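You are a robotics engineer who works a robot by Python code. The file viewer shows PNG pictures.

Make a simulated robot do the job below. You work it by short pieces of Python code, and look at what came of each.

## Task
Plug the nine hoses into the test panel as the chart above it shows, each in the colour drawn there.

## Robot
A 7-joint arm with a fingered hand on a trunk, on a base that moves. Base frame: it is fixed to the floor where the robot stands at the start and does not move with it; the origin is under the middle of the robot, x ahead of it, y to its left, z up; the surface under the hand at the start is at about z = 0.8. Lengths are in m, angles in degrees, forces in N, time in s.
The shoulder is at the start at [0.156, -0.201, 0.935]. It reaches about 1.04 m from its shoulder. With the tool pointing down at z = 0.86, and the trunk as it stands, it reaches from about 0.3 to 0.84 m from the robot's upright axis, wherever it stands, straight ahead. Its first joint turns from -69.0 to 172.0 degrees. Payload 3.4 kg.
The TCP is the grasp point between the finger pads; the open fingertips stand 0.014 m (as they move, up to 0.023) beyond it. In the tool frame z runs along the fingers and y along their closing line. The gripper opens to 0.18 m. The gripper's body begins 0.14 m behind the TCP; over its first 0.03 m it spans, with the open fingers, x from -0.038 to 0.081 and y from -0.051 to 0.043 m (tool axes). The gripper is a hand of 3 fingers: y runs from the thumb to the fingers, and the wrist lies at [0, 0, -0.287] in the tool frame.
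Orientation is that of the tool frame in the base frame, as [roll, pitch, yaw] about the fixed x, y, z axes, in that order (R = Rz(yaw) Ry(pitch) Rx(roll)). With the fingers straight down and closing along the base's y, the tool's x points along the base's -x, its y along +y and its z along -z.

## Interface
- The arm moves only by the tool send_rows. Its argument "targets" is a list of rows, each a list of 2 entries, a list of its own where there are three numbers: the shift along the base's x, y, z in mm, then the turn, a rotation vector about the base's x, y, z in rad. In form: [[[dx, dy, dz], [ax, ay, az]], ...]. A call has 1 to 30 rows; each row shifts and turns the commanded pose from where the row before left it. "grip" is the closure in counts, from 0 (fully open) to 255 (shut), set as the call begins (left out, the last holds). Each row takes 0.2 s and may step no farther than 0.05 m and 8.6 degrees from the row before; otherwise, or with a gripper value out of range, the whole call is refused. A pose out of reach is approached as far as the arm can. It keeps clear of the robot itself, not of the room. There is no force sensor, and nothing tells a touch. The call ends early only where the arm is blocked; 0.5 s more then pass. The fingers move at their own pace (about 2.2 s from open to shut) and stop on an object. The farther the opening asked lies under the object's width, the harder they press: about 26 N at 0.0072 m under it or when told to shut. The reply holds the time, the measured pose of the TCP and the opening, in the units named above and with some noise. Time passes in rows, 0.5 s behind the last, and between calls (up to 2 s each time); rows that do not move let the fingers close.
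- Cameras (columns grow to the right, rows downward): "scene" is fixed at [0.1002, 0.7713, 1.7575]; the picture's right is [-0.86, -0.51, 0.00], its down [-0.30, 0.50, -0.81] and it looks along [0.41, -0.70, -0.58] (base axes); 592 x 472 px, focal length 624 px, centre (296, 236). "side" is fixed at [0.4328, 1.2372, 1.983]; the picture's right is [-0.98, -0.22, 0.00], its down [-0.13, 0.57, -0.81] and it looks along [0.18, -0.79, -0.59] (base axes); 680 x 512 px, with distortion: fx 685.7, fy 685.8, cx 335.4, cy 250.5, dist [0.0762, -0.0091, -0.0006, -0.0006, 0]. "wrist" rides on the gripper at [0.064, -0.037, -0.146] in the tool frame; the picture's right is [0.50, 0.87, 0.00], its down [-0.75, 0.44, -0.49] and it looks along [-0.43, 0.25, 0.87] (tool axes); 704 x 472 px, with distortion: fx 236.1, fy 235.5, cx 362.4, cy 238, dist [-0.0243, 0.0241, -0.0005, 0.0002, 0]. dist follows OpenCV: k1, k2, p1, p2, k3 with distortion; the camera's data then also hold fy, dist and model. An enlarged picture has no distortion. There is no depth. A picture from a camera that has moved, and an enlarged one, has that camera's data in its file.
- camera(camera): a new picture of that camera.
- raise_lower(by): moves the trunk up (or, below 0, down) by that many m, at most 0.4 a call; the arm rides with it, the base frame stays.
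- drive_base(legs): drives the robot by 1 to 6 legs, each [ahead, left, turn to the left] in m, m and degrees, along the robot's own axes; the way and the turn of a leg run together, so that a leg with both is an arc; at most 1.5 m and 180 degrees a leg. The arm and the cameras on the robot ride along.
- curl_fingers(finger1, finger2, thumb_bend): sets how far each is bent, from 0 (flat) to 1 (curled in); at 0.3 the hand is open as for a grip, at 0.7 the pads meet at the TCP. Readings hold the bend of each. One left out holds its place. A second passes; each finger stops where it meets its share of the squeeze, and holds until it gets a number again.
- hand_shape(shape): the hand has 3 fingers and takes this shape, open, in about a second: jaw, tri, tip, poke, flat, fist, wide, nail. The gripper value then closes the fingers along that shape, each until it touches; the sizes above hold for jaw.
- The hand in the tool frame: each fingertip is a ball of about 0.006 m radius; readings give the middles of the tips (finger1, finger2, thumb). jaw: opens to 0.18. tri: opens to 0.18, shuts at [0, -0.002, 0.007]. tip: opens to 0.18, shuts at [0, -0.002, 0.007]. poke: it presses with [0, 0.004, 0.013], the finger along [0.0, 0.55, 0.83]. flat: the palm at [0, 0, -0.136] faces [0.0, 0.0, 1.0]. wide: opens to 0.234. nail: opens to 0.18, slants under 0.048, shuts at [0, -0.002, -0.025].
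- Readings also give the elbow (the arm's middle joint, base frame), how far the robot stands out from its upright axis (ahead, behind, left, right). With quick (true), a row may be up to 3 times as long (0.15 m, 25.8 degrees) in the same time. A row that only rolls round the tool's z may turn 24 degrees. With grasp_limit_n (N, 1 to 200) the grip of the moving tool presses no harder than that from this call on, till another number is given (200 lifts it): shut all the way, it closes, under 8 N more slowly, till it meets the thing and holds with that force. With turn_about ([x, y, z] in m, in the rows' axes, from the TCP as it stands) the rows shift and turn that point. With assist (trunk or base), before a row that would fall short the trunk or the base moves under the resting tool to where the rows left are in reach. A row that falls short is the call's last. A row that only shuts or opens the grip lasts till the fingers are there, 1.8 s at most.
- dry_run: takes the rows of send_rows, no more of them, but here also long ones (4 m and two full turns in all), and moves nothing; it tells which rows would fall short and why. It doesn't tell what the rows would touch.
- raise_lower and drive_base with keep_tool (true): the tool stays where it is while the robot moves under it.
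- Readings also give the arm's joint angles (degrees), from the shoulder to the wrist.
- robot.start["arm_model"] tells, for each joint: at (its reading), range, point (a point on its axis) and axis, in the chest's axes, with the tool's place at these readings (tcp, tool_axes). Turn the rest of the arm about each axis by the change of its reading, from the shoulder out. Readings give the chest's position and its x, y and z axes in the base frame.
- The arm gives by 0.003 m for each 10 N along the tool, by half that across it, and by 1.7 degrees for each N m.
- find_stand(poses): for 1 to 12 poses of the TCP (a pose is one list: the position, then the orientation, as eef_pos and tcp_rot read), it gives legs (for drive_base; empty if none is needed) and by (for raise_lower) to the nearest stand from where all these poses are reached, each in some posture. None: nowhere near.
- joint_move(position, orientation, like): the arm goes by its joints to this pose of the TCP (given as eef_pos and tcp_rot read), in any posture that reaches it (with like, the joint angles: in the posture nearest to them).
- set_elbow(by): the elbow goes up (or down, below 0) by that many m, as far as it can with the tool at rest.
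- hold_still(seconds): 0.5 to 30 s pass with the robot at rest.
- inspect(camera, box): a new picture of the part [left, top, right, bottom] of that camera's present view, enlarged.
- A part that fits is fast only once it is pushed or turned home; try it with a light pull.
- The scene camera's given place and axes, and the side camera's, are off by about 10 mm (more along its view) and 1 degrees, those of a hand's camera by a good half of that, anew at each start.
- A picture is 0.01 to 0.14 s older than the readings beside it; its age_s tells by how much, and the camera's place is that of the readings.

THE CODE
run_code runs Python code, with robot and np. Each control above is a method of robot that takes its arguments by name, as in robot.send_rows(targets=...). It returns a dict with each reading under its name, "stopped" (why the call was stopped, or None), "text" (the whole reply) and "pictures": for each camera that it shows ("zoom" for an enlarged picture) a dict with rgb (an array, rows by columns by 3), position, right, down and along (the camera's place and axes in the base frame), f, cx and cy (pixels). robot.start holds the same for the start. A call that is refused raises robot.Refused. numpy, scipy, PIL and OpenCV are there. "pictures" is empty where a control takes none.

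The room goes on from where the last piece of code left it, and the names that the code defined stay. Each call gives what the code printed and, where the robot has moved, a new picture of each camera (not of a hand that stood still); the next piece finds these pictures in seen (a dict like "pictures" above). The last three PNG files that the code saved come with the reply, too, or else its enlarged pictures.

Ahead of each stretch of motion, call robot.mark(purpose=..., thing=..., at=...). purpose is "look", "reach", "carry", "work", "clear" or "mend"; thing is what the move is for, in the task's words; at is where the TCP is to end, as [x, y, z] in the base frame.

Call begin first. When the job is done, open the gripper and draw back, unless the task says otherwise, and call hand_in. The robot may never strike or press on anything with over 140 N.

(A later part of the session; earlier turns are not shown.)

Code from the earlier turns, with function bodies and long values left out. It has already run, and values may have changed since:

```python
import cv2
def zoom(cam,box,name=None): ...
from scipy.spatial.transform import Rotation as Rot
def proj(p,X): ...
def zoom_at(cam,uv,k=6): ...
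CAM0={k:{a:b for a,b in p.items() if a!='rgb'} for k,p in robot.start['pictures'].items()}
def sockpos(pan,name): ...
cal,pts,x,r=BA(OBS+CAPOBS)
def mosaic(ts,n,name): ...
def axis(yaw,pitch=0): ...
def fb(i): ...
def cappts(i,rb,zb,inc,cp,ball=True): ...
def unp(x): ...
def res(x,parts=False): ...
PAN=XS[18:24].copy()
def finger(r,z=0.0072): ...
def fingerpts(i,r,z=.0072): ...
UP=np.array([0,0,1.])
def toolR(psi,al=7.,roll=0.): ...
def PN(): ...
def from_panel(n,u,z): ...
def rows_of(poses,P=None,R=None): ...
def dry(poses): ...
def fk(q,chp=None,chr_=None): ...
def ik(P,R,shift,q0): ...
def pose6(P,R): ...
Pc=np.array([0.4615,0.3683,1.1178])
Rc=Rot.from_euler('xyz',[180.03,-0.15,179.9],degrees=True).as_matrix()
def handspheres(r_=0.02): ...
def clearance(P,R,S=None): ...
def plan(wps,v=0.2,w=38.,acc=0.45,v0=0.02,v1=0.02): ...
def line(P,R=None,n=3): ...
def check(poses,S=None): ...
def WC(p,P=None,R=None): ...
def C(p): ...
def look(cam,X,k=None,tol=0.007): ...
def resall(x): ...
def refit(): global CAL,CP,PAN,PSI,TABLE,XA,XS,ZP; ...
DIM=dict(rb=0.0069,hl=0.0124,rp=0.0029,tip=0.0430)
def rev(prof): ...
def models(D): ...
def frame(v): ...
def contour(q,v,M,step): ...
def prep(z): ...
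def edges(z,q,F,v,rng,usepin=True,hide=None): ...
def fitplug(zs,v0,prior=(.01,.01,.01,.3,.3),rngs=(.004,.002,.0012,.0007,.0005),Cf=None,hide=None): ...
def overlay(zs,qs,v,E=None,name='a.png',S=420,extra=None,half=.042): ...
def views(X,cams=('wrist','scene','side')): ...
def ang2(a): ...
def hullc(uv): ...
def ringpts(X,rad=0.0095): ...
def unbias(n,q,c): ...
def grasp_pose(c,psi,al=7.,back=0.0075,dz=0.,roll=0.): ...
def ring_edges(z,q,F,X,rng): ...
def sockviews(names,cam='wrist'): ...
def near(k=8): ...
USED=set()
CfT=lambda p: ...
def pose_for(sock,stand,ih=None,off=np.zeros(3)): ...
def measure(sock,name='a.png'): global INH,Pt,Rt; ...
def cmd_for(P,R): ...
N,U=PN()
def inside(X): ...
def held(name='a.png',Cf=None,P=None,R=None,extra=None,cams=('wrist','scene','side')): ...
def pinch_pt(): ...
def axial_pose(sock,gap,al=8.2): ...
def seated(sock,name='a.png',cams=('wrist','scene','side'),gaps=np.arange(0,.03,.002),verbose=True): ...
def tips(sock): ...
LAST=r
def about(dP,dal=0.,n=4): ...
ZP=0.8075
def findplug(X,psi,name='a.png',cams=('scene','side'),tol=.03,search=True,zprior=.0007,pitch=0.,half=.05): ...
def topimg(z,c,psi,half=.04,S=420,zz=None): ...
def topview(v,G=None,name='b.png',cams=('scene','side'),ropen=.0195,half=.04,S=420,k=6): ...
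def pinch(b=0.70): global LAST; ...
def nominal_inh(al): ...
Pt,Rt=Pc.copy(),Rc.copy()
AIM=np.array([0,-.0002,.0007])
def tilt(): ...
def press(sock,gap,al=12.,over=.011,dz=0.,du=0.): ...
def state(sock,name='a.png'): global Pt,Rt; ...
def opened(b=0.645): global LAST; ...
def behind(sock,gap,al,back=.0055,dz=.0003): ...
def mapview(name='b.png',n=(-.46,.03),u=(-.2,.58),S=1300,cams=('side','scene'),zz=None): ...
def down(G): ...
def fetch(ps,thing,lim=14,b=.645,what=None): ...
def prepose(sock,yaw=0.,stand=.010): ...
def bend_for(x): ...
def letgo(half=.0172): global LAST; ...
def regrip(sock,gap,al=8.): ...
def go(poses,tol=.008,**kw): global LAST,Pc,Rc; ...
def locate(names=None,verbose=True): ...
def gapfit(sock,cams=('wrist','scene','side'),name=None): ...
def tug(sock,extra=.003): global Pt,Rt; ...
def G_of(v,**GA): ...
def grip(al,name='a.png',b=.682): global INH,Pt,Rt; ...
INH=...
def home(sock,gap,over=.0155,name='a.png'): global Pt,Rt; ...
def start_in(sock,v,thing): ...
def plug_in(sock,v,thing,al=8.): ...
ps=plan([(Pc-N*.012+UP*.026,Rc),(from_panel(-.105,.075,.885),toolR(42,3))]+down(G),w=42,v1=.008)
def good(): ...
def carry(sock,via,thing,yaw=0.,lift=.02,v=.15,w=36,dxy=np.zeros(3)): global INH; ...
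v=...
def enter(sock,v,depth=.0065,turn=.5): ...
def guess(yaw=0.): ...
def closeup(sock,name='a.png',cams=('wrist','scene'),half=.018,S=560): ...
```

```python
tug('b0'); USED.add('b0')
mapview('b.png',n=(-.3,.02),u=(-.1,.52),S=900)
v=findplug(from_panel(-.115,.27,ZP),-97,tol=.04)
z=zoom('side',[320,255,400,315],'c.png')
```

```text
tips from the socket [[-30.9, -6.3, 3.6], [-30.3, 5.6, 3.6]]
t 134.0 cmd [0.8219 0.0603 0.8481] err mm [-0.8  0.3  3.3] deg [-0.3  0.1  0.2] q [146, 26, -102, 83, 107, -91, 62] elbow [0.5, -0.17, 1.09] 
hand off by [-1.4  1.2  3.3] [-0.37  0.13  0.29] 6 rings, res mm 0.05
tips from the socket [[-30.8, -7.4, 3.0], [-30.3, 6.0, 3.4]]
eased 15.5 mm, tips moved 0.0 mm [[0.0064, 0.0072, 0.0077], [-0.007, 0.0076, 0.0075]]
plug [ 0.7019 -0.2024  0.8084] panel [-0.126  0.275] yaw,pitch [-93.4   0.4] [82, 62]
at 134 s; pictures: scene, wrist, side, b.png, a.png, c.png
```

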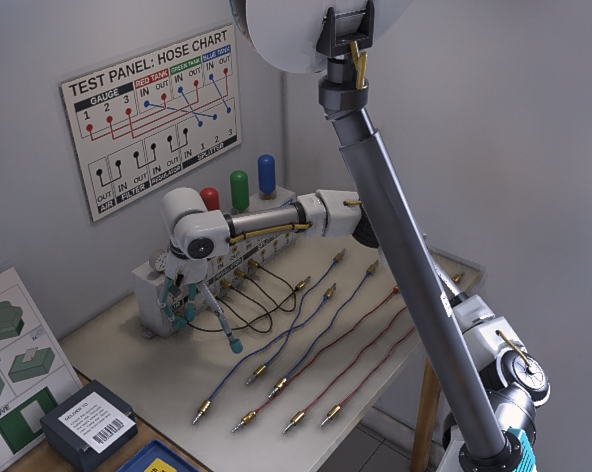

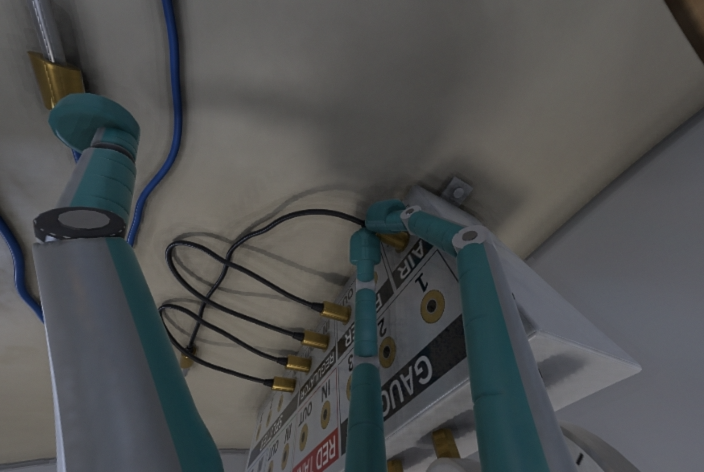

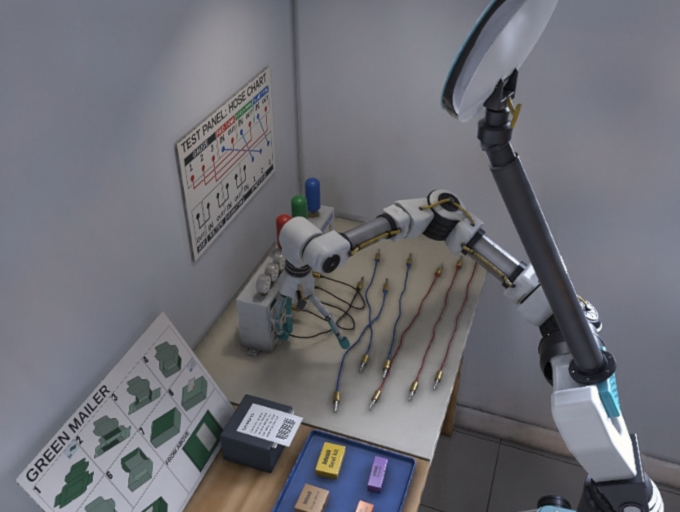

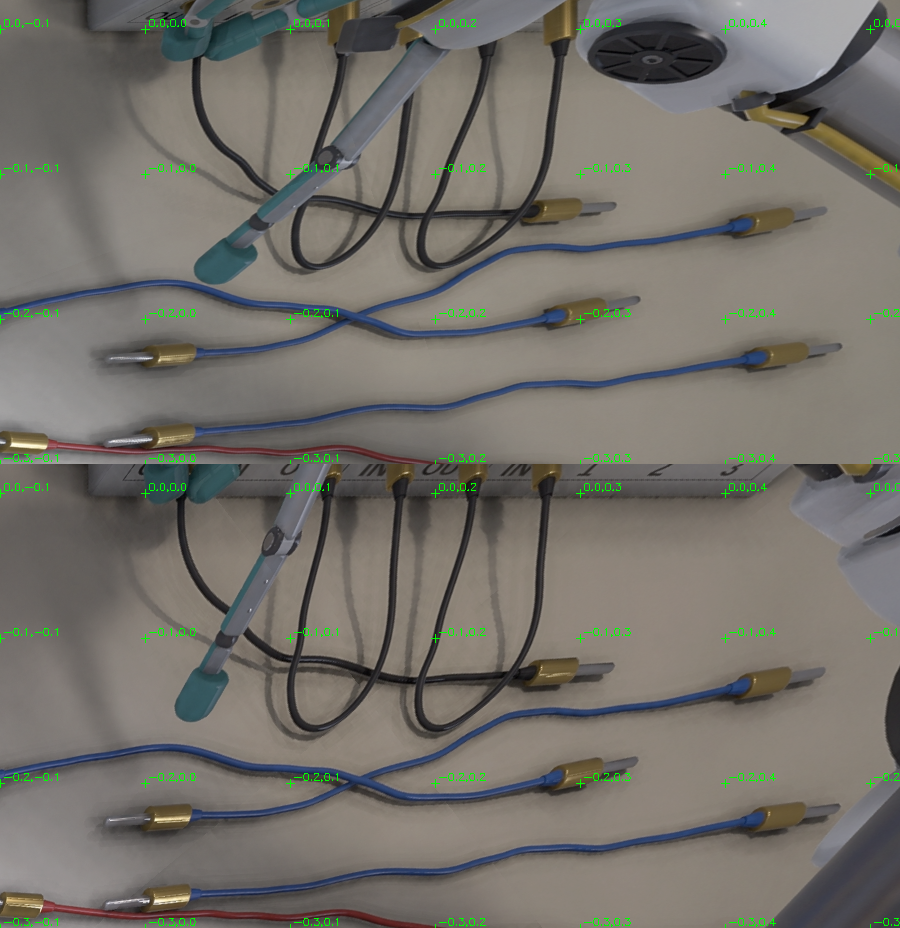

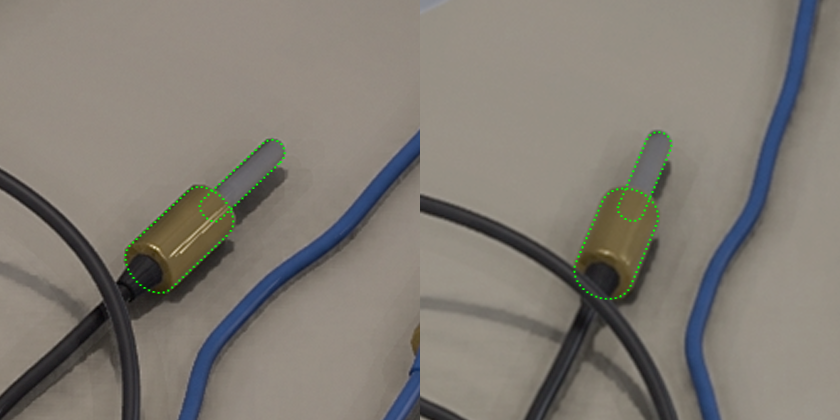

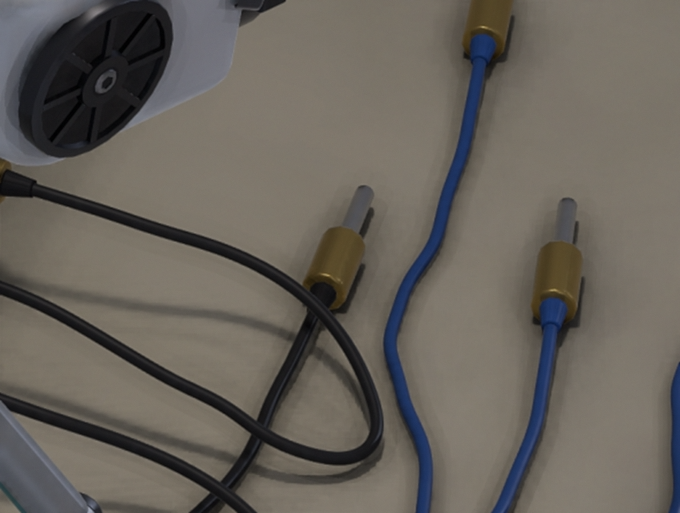

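```python
GA=dict(al=1.,roll=0.,dz=.0,back=.005); G=G_of(v,**GA)
ps=plan([(Pc-N*.012+UP*.028,Rc),(from_panel(-.11,.15,.90),toolR(-55,3)),(G[0]+UP*.052-U*.014,G[1])]+down(G),w=42,v1=.008)
if check(ps):
    fetch(ps,'black hose plug'); v=grip(1,'b.png'); gapfit('b0',cams=('scene','side')); gapfit('b3',cams=('scene','side'))
    if good(): v=carry('b1',[(from_panel(-.178,.245,.843),toolR(-84,1)),(from_panel(-.235,.172,.85),toolR(-62,1)),(from_panel(-.19,.085,.858),toolR(-26,1))],'black hose plug',yaw=1.5,lift=.022,dxy=-N*.005-U*.002)
```

```text
rows 16 min clearance panel 0.0113 (row 0) table -0.0037
every row is in reach
t 138.6 cmd [ 0.702  -0.1897  0.8156] err mm [0.9 0.3 1.7] deg [0.  0.2 0. ] q [154, 58, -112, 101, 109, -97, 134] elbow [0.37, -0.33, 1.06] 
open tips [[0.0171, 0.0104, 0.0068], [-0.0182, 0.0095, 0.0062], [-0.0005, -0.1377, -0.0147]]
tips [[10.7, 4.8, 7.7], [-12.6, 4.8, 9.2]] apart 23.3 None
hand off by [ 0.8 -0.7  1.2] [-0.12  0.04  0.17] 2 rings, res mm 0.02
held [ 0.7018 -0.2009  0.8071] [-93.1   0.6] [89, 37, 37] in hand [-0.5 10.3  9.9] [0.002 1.    0.009]
pinch behind the middle 5.5 mm, axis below the tips 1.4 mm
b0 gap mm, score {'scene': (np.float64(0.5), np.float32(0.19)), 'side': (np.float64(0.0), np.float32(0.11))}
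b3 gap mm, score {'scene': (np.float64(0.3), np.float32(0.19)), 'side': (np.float64(0.0), np.float32(0.12))}
rows 19 min clearance panel 0.0204 (row 18) table 0.0040
every row is in reach
t 144.1 cmd [0.7898 0.0165 0.8534] err mm [0.4 0.9 1.5] deg [-0.  -0.2 -0. ] q [143, 30, -97, 80, 112, -100, 59] elbow [0.49, -0.19, 1.08] 
[[0.0102, 0.0074, 0.0083], [-0.0116, 0.0058, 0.0091]]
hand off by [0.5 0.6 0.7] [-0.05 -0.21  0.  ] 5 rings, res mm 0.05
held [0.8009 0.0147 0.8436] [-15.6   0.1] [90, 51, 24] in hand [-1.  11.2 10.2] [-0.129  0.991 -0.029]
tip in/right/up mm [-11.1   6.3   2. ] yaw,pitch [-8.9  0.1]
at 144 s; pictures: scene, wrist, side, b.png, a.png
```

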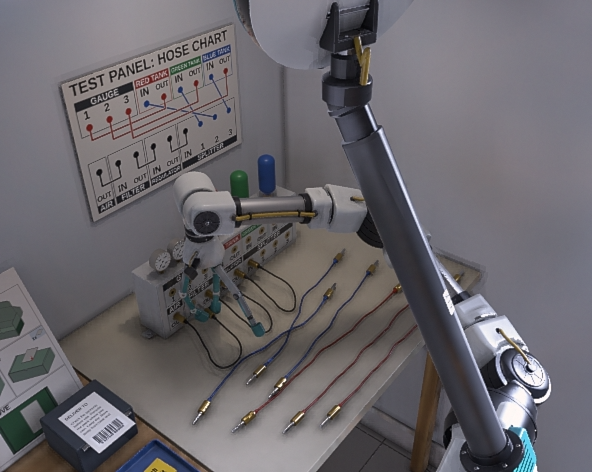

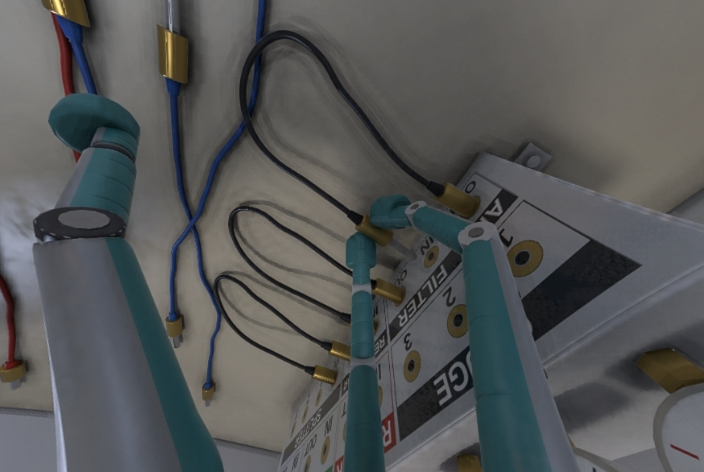

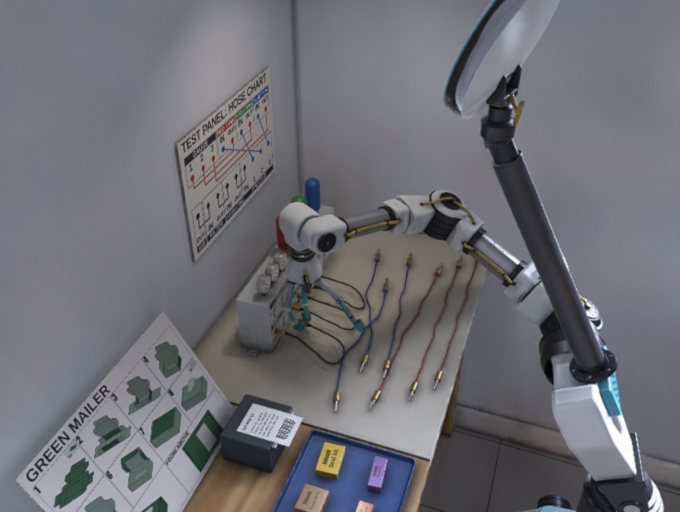

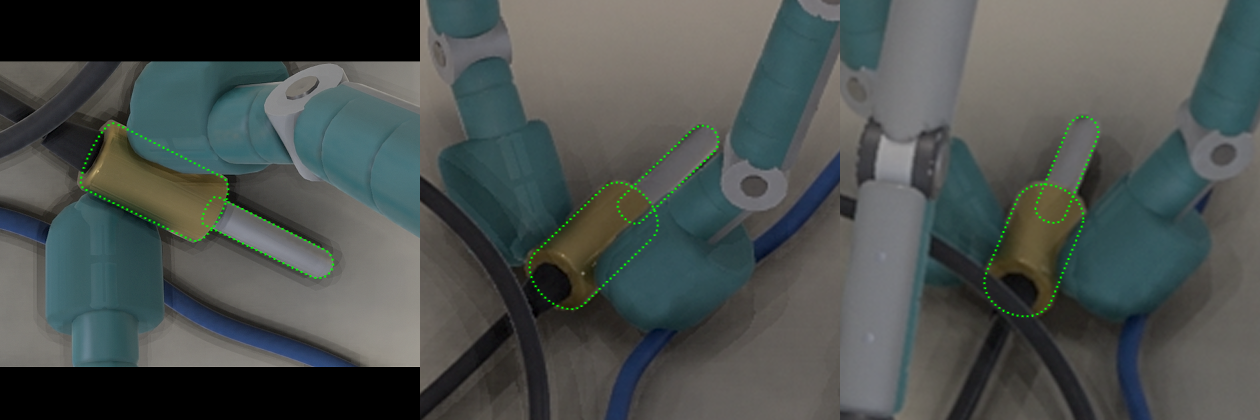

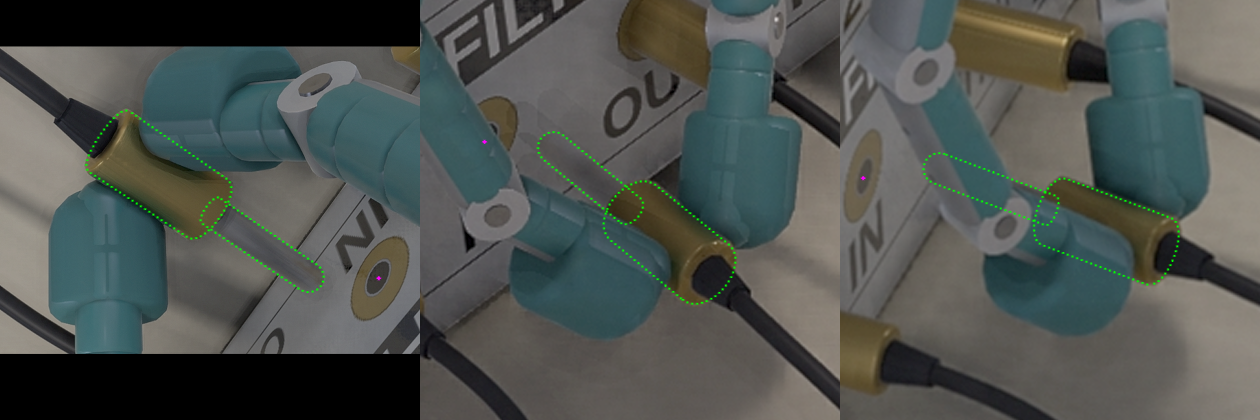

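```python
def lineup(sock,v,turn=.8):
    ps=enter(sock,v,turn=turn)[:-3]; go(ps); return measure(sock,'c.png')
def offset(sock,v):
    N,U=PN(); d=v[:3]+axis(v[3],v[4])*DIM['tip']-sockpos(PAN,sock)-U*AIM[1]-UP*AIM[2]
    return np.hypot(d@U,d[2]),np.degrees(np.arccos(axis(v[3],v[4])@N))
def plug_in(sock,v,thing,al=8.):
    v,gap,T=start_in(sock,v,thing)
    f=v[:3]+axis(v[3],v[4])*(DIM['hl']+gap)-sockpos(PAN,sock)
    if not(.015<gap<.0228 and np.linalg.norm(f-UP*.0005)<.002): print('NOT IN AS EXPECTED'); return False
    regrip(sock,gap,al); out=home(sock,gap)
    if out is None: return False
    v,gap,T=out; closeup(sock)
    if gap>.0022 or T.mean(0)[0]<-.0322: print('NOT HOME YET'); return False
    tug(sock); USED.add(sock); return True
v=lineup('b1',v); o=offset('b1',v); print(o)
if o[0]<.004 and o[1]<6: print(plug_in('b1',v,'black hose plug'))
```

```text
clearance at entry -0.0006
t 145.5 cmd [0.7973 0.0156 0.8521] err mm [-0.1 -0.4  0. ] deg [-0.1 -0.1  0.1] q [141, 29, -96, 78, 110, -101, 50] elbow [0.5, -0.18, 1.08] 
hand off by [1.1 0.4 0.3] [-0.12 -0.16  0.1 ] 6 rings, res mm 0.04
held [0.8092 0.0147 0.842 ] [-8.1  0.6] [89, 39, 30] in hand [-1.  11.1 10.2] [-0.124  0.992 -0.038]
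tip in/right/up mm [-2.4 -0.2  0.7] yaw,pitch [-1.5  0.6]
(np.float64(3.3094652643378534e-05), np.float64(1.5818975433235942))
clearance at entry -0.0005
t 147.1 cmd [0.8099 0.013  0.8524] err mm [-0.1  0.4  0.6] deg [ 0.  0. -0.] q [141, 27, -96, 74, 110, -101, 48] elbow [0.5, -0.17, 1.07] 
hand off by [0.1 1.  0.2] [-0.02  0.02 -0.02] 6 rings, res mm 0.05
b1 gap mm 20.3 (coarse 20) axis at the face right/up [-0.7  1.4] yaw,pitch [-0.4  1.6] [68, 30, 14]
tips from the socket [[-38.4, -11.6, 1.9], [-37.8, 11.2, 2.5]]
t 150.2 cmd [0.7962 0.0152 0.8483] err mm [ 0.8  1.  -0.5] deg [-0.2 -0.2  0.1] q [144, 34, -99, 92, 104, -92, 63] elbow [0.48, -0.22, 1.08] 
tips [[5.9, 2.1, 7.1], [-5.9, 1.1, 6.7]] apart 11.8 None
hand off by [0.6 1.1 0.8] [-0.16 -0.31  0.22] 5 rings, res mm 0.04
tips from the socket [[-54.1, -7.3, 0.7], [-55.1, 4.5, 0.9]]
t 153.4 cmd [0.8317 0.0103 0.8481] err mm [-6.6  1.7  4.1] deg [-0.2  0.3  0.2] q [142, 31, -98, 83, 103, -93, 57] elbow [0.49, -0.19, 1.08] 
[[0.0062, -0.003, 0.0061], [-0.0064, -0.0042, 0.0064]]
hand off by [-6.3  1.8  3.6] [-0.16  0.35  0.37] 6 rings, res mm 0.04
b1 gap mm 0.8 (coarse 2) axis at the face right/up [-0.2 -0.3] yaw,pitch [-0.7  0.1] [20, 12, 3]
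tips from the socket [[-30.5, -6.7, 3.5], [-31.6, 5.9, 3.1]]
tips from the socket [[-30.5, -6.7, 3.5], [-31.6, 5.9, 3.1]]
t 154.6 cmd [0.8157 0.0122 0.8481] err mm [-0.6  1.1  3.7] deg [-0.2 -0.3  0.2] q [143, 33, -99, 87, 104, -92, 60] elbow [0.48, -0.2, 1.08] 
hand off by [-0.8  0.5  3.7] [-0.16 -0.33  0.23] 5 rings, res mm 0.04
tips from the socket [[-31.3, -6.5, 3.6], [-31.8, 4.5, 2.7]]
eased 16.1 mm, tips moved -0.5 mm [[0.0066, 0.0065, 0.0075], [-0.0044, 0.0059, 0.0083]]
True
at 155 s; pictures: scene, wrist, side, c.png, b.png, a.png
```

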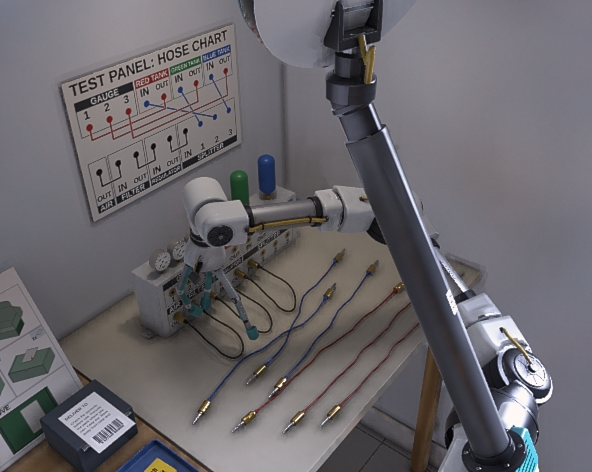

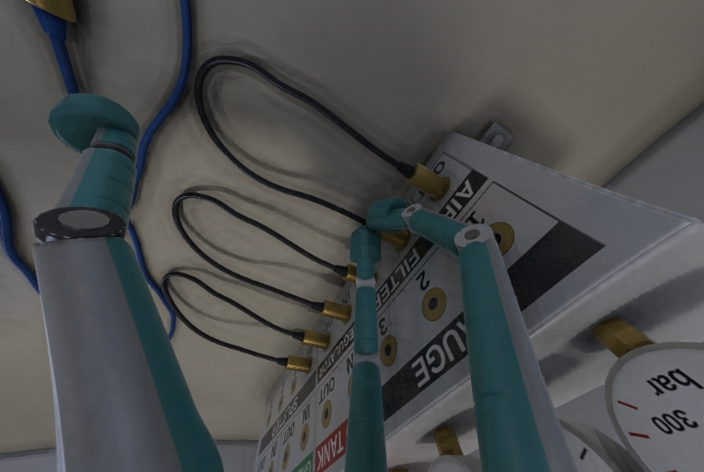

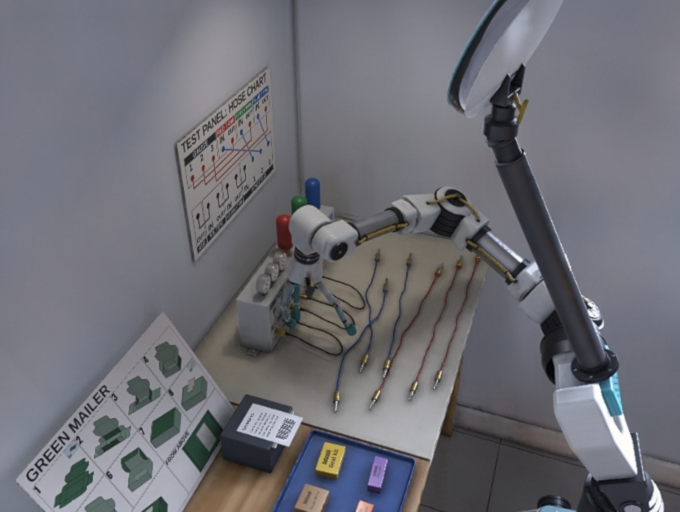

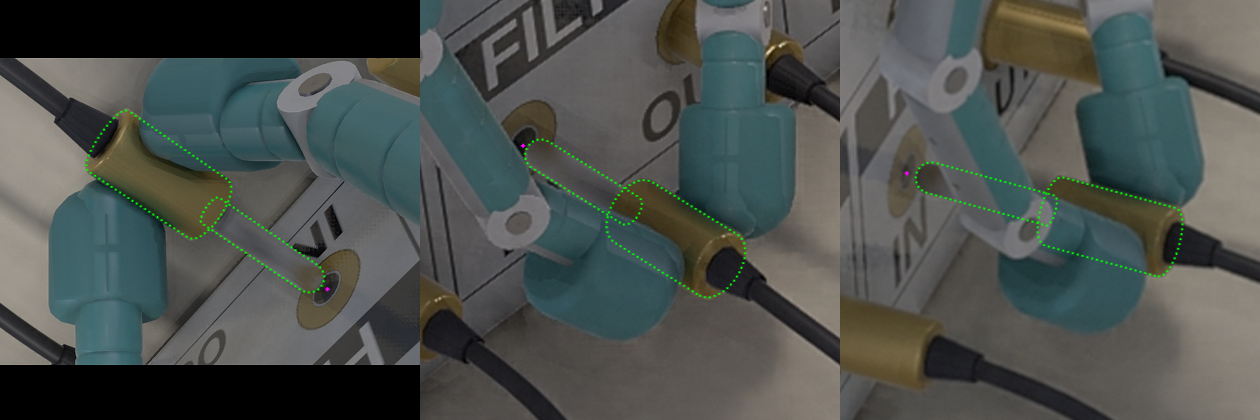

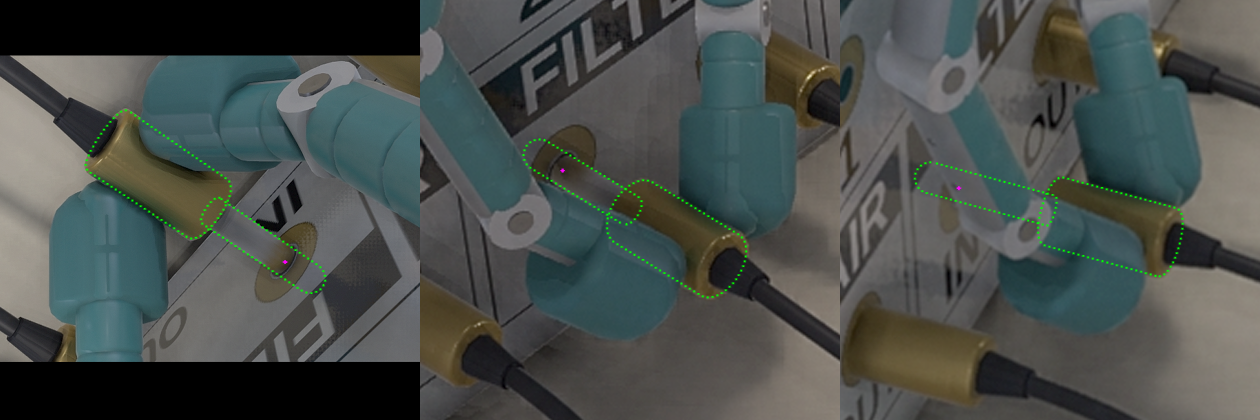

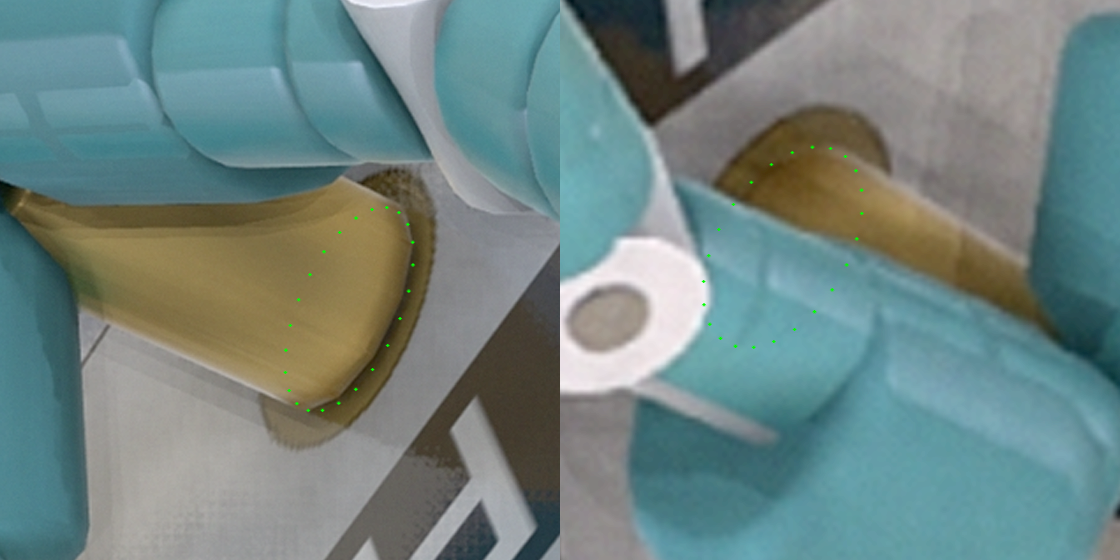

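```python
v=findplug(pts['B1R'],-85,tol=.015); PV=v.copy()
GA=dict(al=5.,roll=0.,dz=.0,back=.005); G=G_of(v,**GA)
topview(v,G,half=.17,k=3,S=520)
ps=plan([(Pc-N*.012+UP*.028,Rc),(from_panel(-.14,.18,.895),toolR(-52,5)),(G[0]+UP*.05-U*.012+N*.005,G[1])]+down(G),w=42,v1=.008); check(ps)
```

```text
plug [ 0.6306 -0.211   0.8083] panel [-0.196  0.292] yaw,pitch [-85.4   0.6] [79, 61]
rows 15 min clearance panel 0.0116 (row 0) table -0.0033
every row is in reach
at 155 s; pictures: scene, wrist, side, a.png, b.png
```

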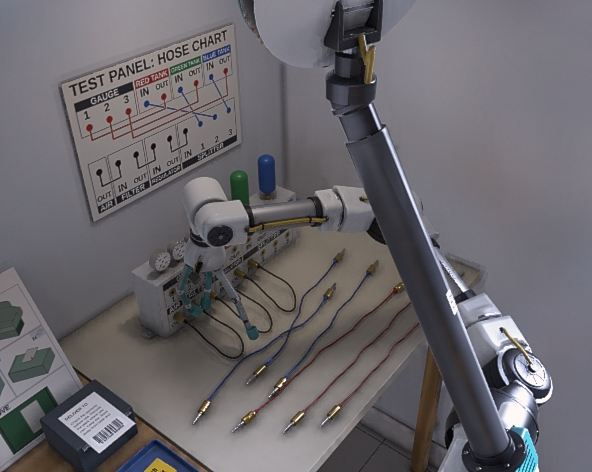

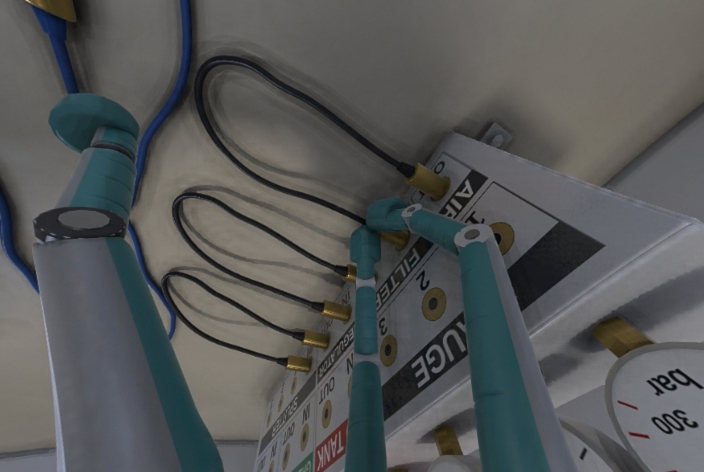

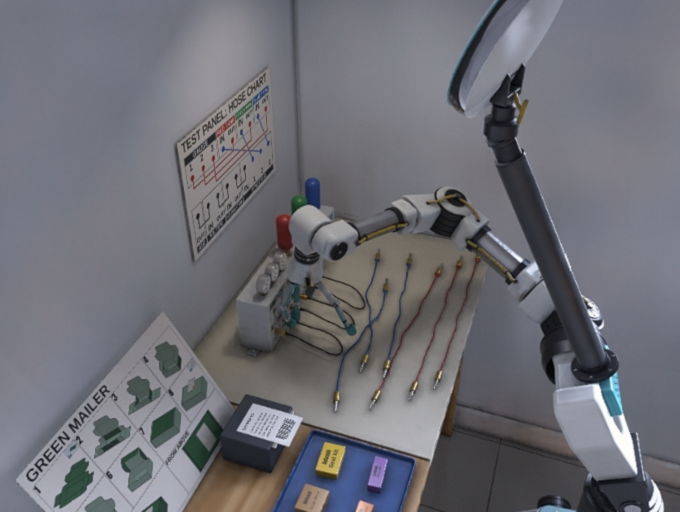

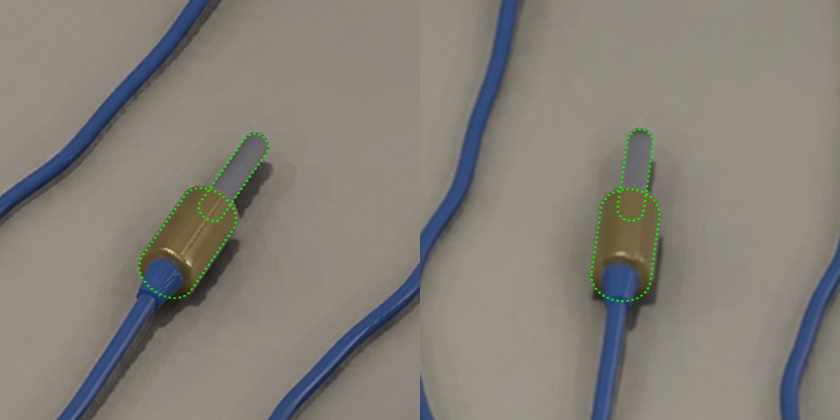

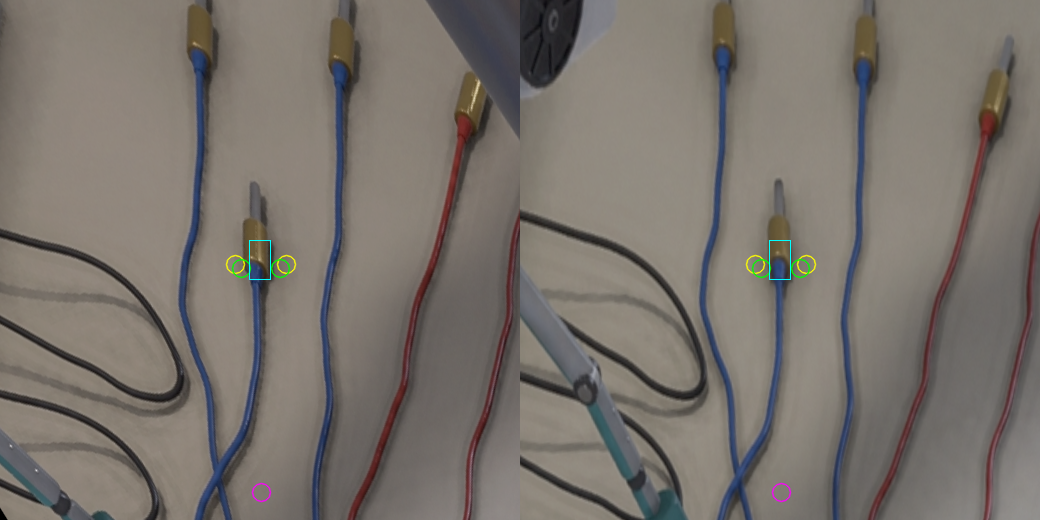

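```python
fetch(ps,'blue hose plug',what='black hose plug'); v=grip(5,'b.png'); gapfit('b1',cams=('scene','side'))
if good(): v=carry('b6',[(from_panel(-.172,.345,.858),toolR(-76,5)),(from_panel(-.118,.325,.872),toolR(-40,4))],'blue hose plug',yaw=-4,lift=.016,dxy=U*.006)
```

```text
t 159.4 cmd [ 0.6288 -0.1979  0.815 ] err mm [0.8 0.3 0.6] deg [-0.2  0.2  0.1] q [153, 67, -106, 117, 106, -103, 134] elbow [0.33, -0.37, 1.03] 
open tips [[0.0162, 0.0103, 0.0069], [-0.0175, 0.0107, 0.0073], [-0.0005, -0.1377, -0.0147]]
tips [[12.3, 6.2, 7.8], [-10.9, 5.2, 8.3]] apart 23.2 None
held [ 0.6314 -0.2098  0.8072] [-86.1   0.5] [86, 48, 27] in hand [ 1.  11.1  8.8] [-0.012  0.997  0.078]
pinch behind the middle 5.4 mm, axis below the tips 0.3 mm
b1 gap mm, score {'scene': (np.float64(0.5), np.float32(0.17)), 'side': (np.float64(-0.2), np.float32(0.1))}
rows 17 min clearance panel 0.0245 (row 16) table 0.0044
every row is in reach
t 164.5 cmd [ 0.7602 -0.2242  0.8515] err mm [ 0.8  1.7 -0.6] deg [-0.2 -0.1  0.1] q [145, 54, -100, 85, 104, -102, 34] elbow [0.4, -0.31, 1.05] 
[[0.0115, 0.0073, 0.0081], [-0.0109, 0.0052, 0.0083]]
hand off by [1.5 0.8 0.1] [-0.28 -0.15  0.14] 6 rings, res mm 0.04
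held [ 0.7739 -0.2242  0.8416] [-10.2  -0.1] [91, 21, 35] in hand [-0.2 11.8 10.5] [-0.133  0.99   0.043]
tip in/right/up mm [-9.8  2.3 -0.1] yaw,pitch [-3.5 -0.1]
at 165 s; pictures: scene, wrist, side, b.png, a.png
```

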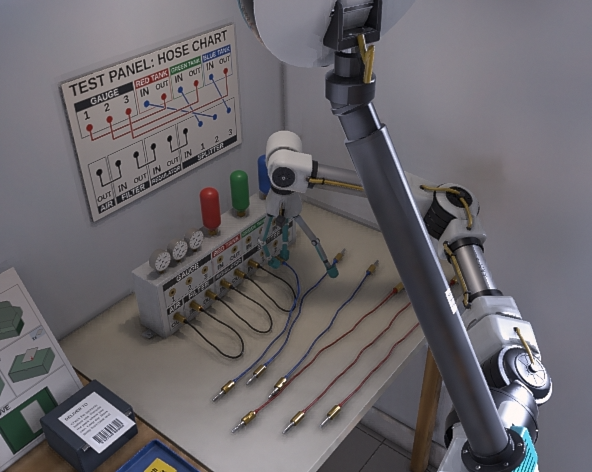

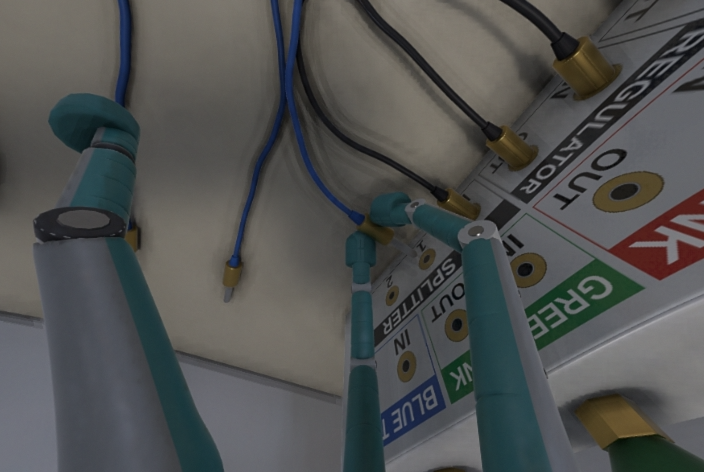

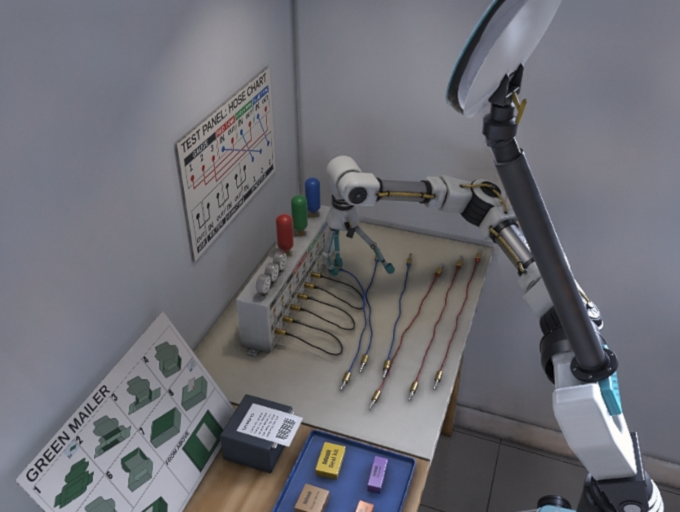

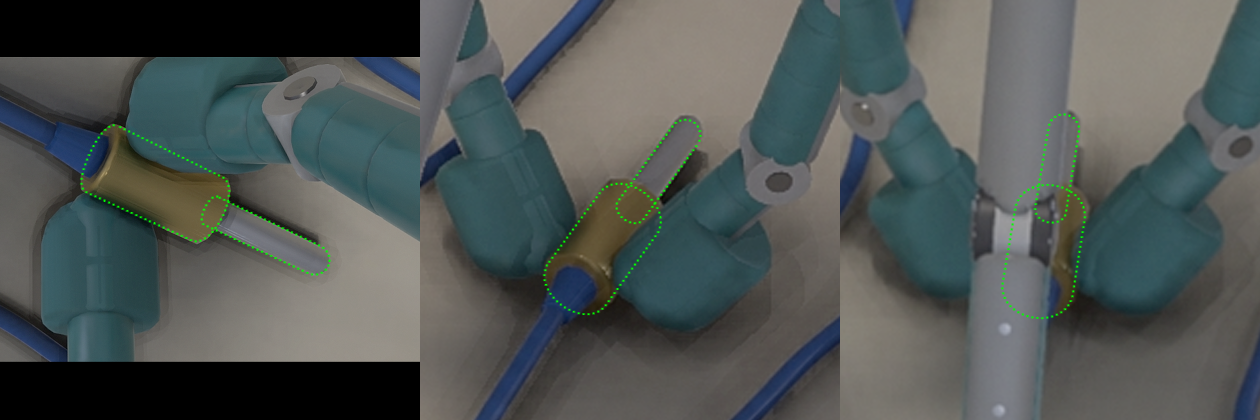

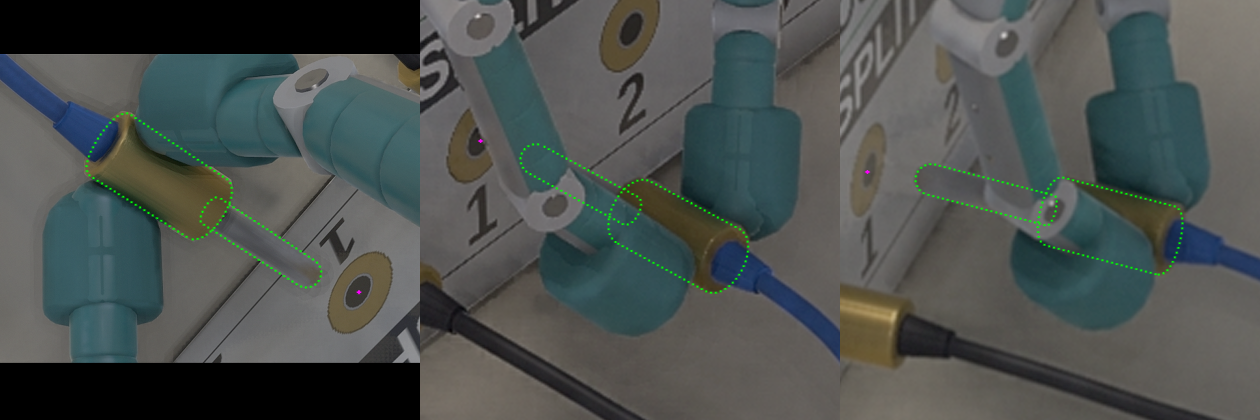

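```python
ok=plug_in('b6',v,'blue hose plug'); print(ok)
if ok: mapview('c.png',n=(-.33,.02),u=(-.15,.55),S=1000)
```

```text
clearance at entry 0.0063
t 166.3 cmd [ 0.7803 -0.2267  0.8523] err mm [-0.3  0.4  1.4] deg [-0.1  0.  -0.2] q [144, 51, -100, 80, 103, -102, 30] elbow [0.42, -0.3, 1.05] 
hand off by [0.6 0.2 0.7] [-0.11  0.02 -0.05] 7 rings, res mm 0.05
b6 gap mm 20.3 (coarse 20) axis at the face right/up [-0.4  1.3] yaw,pitch [0.2 0.2] [64, 19, 16]
tips from the socket [[-39.2, -11.0, 2.7], [-39.5, 10.7, 3.7]]
t 168.3 cmd [ 0.7682 -0.2236  0.8483] err mm [-0.7  0.5  0.4] deg [-0.1 -0.4  0.1] q [146, 57, -101, 92, 100, -96, 40] elbow [0.38, -0.33, 1.05] 
tips [[6.4, 1.9, 7.8], [-6.0, 0.9, 6.3]] apart 12.5 None
hand off by [0.7 1.2 0.2] [-0.19 -0.3   0.17] 6 rings, res mm 0.04
tips from the socket [[-54.1, -7.9, -0.7], [-55.2, 4.5, 0.7]]
t 171.8 cmd [ 0.8037 -0.2286  0.8484] err mm [-5.5  1.9  2.2] deg [-0.1  0.3  0.3] q [144, 52, -101, 82, 100, -96, 36] elbow [0.41, -0.31, 1.05] 
[[0.006, -0.004, 0.0053], [-0.0064, -0.0039, 0.0046]]
hand off by [-5.3  1.3  2.7] [-0.07  0.3   0.22] 6 rings, res mm 0.05
b6 gap mm -0.2 (coarse 0) axis at the face right/up [-0.7  1.3] yaw,pitch [-0.5  0.1] [21, 5, 2]
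tips from the socket [[-30.5, -6.0, 3.7], [-30.5, 6.4, 4.4]]
tips from the socket [[-30.5, -6.0, 3.7], [-30.5, 6.4, 4.4]]
t 172.9 cmd [ 0.7884 -0.2268  0.8484] err mm [-0.8  1.1  3.7] deg [-0.2 -0.3 -0. ] q [144, 54, -100, 86, 99, -97, 38] elbow [0.4, -0.32, 1.05] 
hand off by [0.  0.6 3. ] [-0.2  -0.29  0.16] 7 rings, res mm 0.04
tips from the socket [[-32.2, -6.7, 3.3], [-31.8, 6.4, 3.3]]
eased 15.4 mm, tips moved -1.5 mm [[0.0067, 0.0041, 0.007], [-0.0064, 0.0045, 0.0071]]
True
at 173 s; pictures: scene, wrist, side, b.png, a.png, c.png
```

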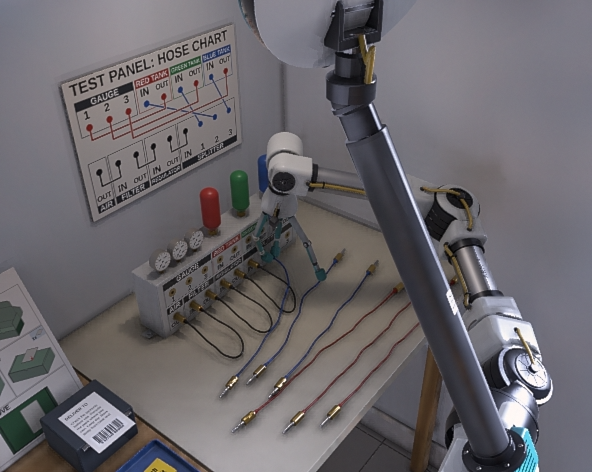

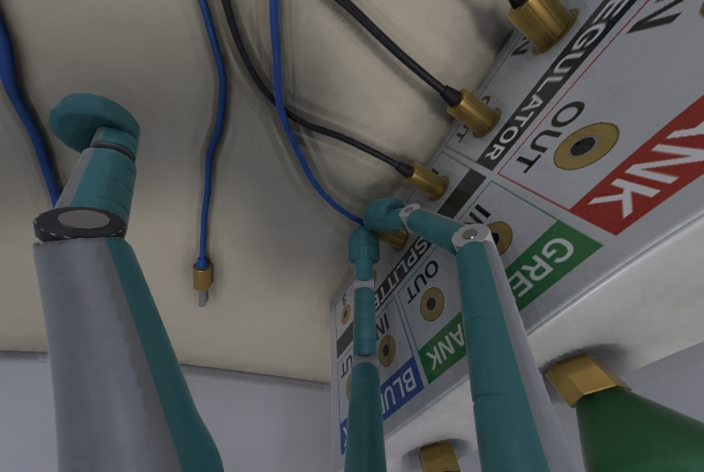

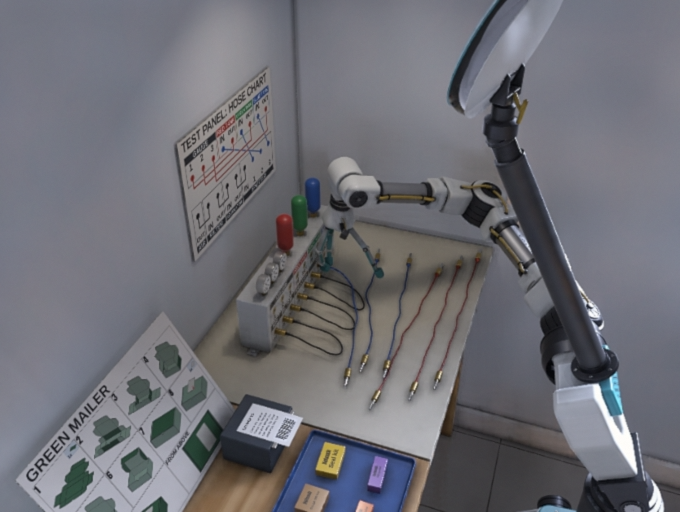

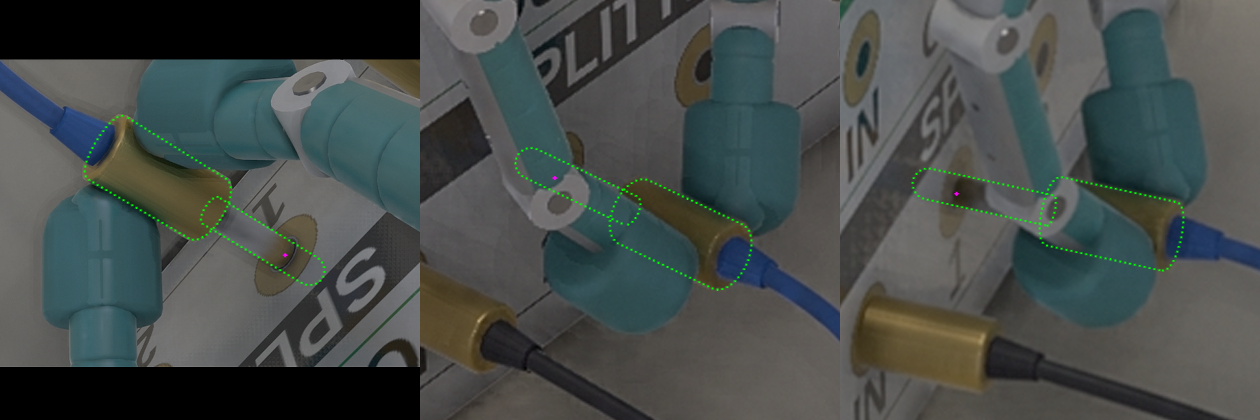

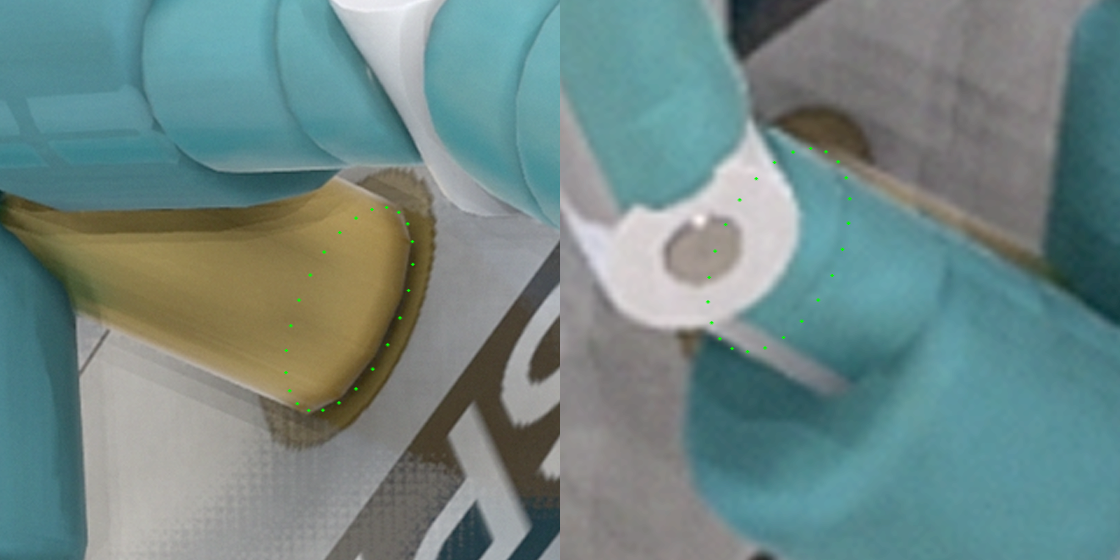

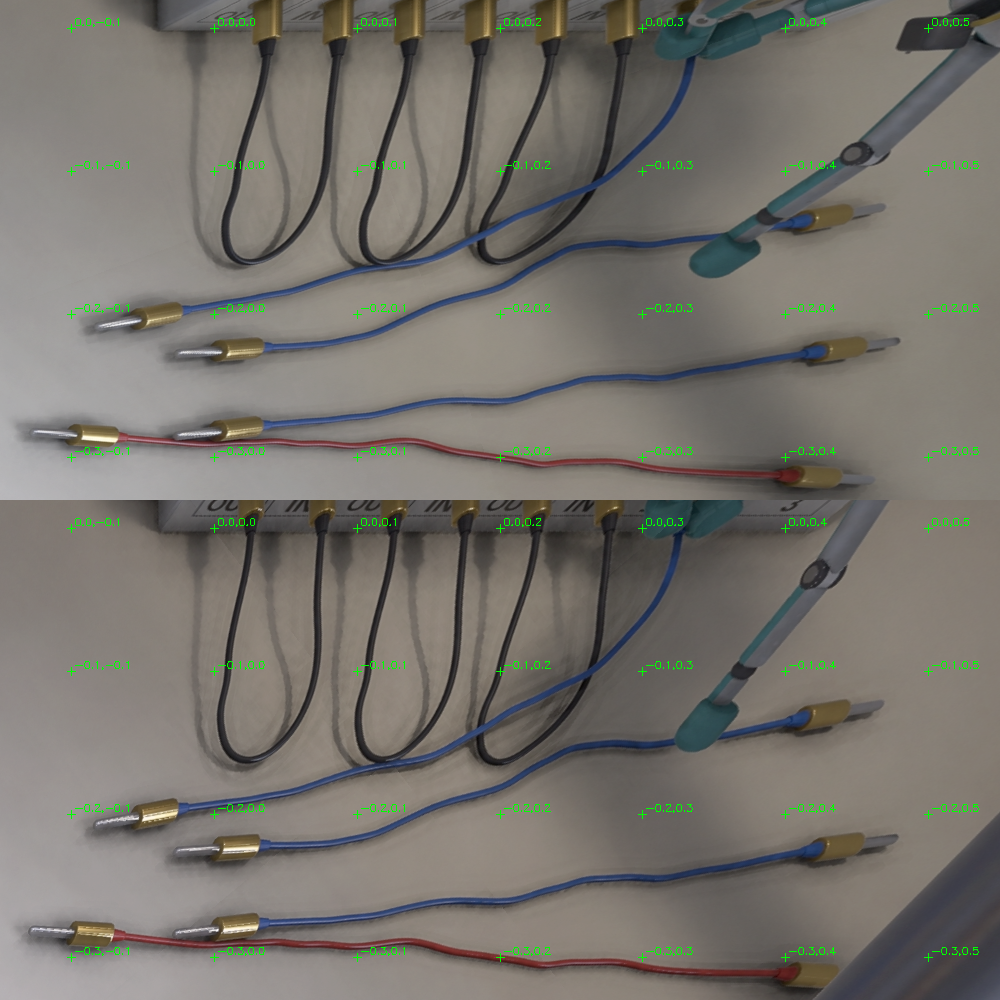

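```python
v=findplug(pts['B2R'],-86,tol=.015,name='c.png'); PV=v.copy()
GA=dict(al=5.,roll=0.,dz=.0,back=.005); G=G_of(v,**GA)
ps=plan([(Pc-N*.014+UP*.024,Rc),(from_panel(-.10,.37,.88),toolR(-52,6))]+down(G),w=42,v1=.008)
if check(ps):
    fetch(ps,'blue hose plug'); v=grip(5,'b.png'); gapfit('b6',cams=('scene','side'))
    if good(): v=carry('b7',[(from_panel(-.112,.385,.86),toolR(-52,4))],'blue hose plug',yaw=-6,lift=.018)
```

```text
plug [ 0.6776 -0.3454  0.8083] panel [-0.134  0.42 ] yaw,pitch [-87.1   0.9] [71, 56]
rows 14 min clearance panel 0.0126 (row 0) table -0.0033
every row is in reach
t 177.4 cmd [ 0.6762 -0.3322  0.815 ] err mm [0.3 1.5 1.1] deg [-0.2  0.5 -0. ] q [151, 69, -107, 97, 98, -105, 113] elbow [0.32, -0.37, 1.02] 
open tips [[0.0168, 0.0105, 0.0071], [-0.0171, 0.0101, 0.0066], [-0.0005, -0.1377, -0.0147]]
tips [[11.3, 6.0, 8.0], [-11.0, 5.2, 7.8]] apart 22.3 None
held [ 0.6779 -0.3451  0.8068] [-88.5   0.9] [89, 38, 30] in hand [ 0.3 11.8  9.3] [-0.025  0.997  0.071]
pinch behind the middle 6.3 mm, axis below the tips 0.9 mm
b6 gap mm, score {'scene': (np.float64(0.3), np.float32(0.11)), 'side': (np.float64(-1.5), np.float32(0.12))}
rows 17 min clearance panel 0.0230 (row 16) table 0.0043
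every row is in reach
t 182.6 cmd [ 0.7539 -0.2715  0.852 ] err mm [-0.5  0.2  0.7] deg [-0.1 -0.1  0.1] q [145, 56, -100, 82, 102, -104, 26] elbow [0.39, -0.32, 1.04] 
[[0.011, 0.0069, 0.0081], [-0.0119, 0.0058, 0.008]]
hand off by [ 0.4  0.2 -0.3] [-0.16 -0.18  0.3 ] 6 rings, res mm 0.04
held [ 0.7682 -0.2723  0.8408] [-2.5 -0.4] [88, 27, 39] in hand [-0.9 13.5 11.4] [-0.036  0.998  0.042]
tip in/right/up mm [-9.9 -3.  -1.2] yaw,pitch [ 4.2 -0.4]
at 183 s; pictures: scene, wrist, side, c.png, b.png, a.png
```

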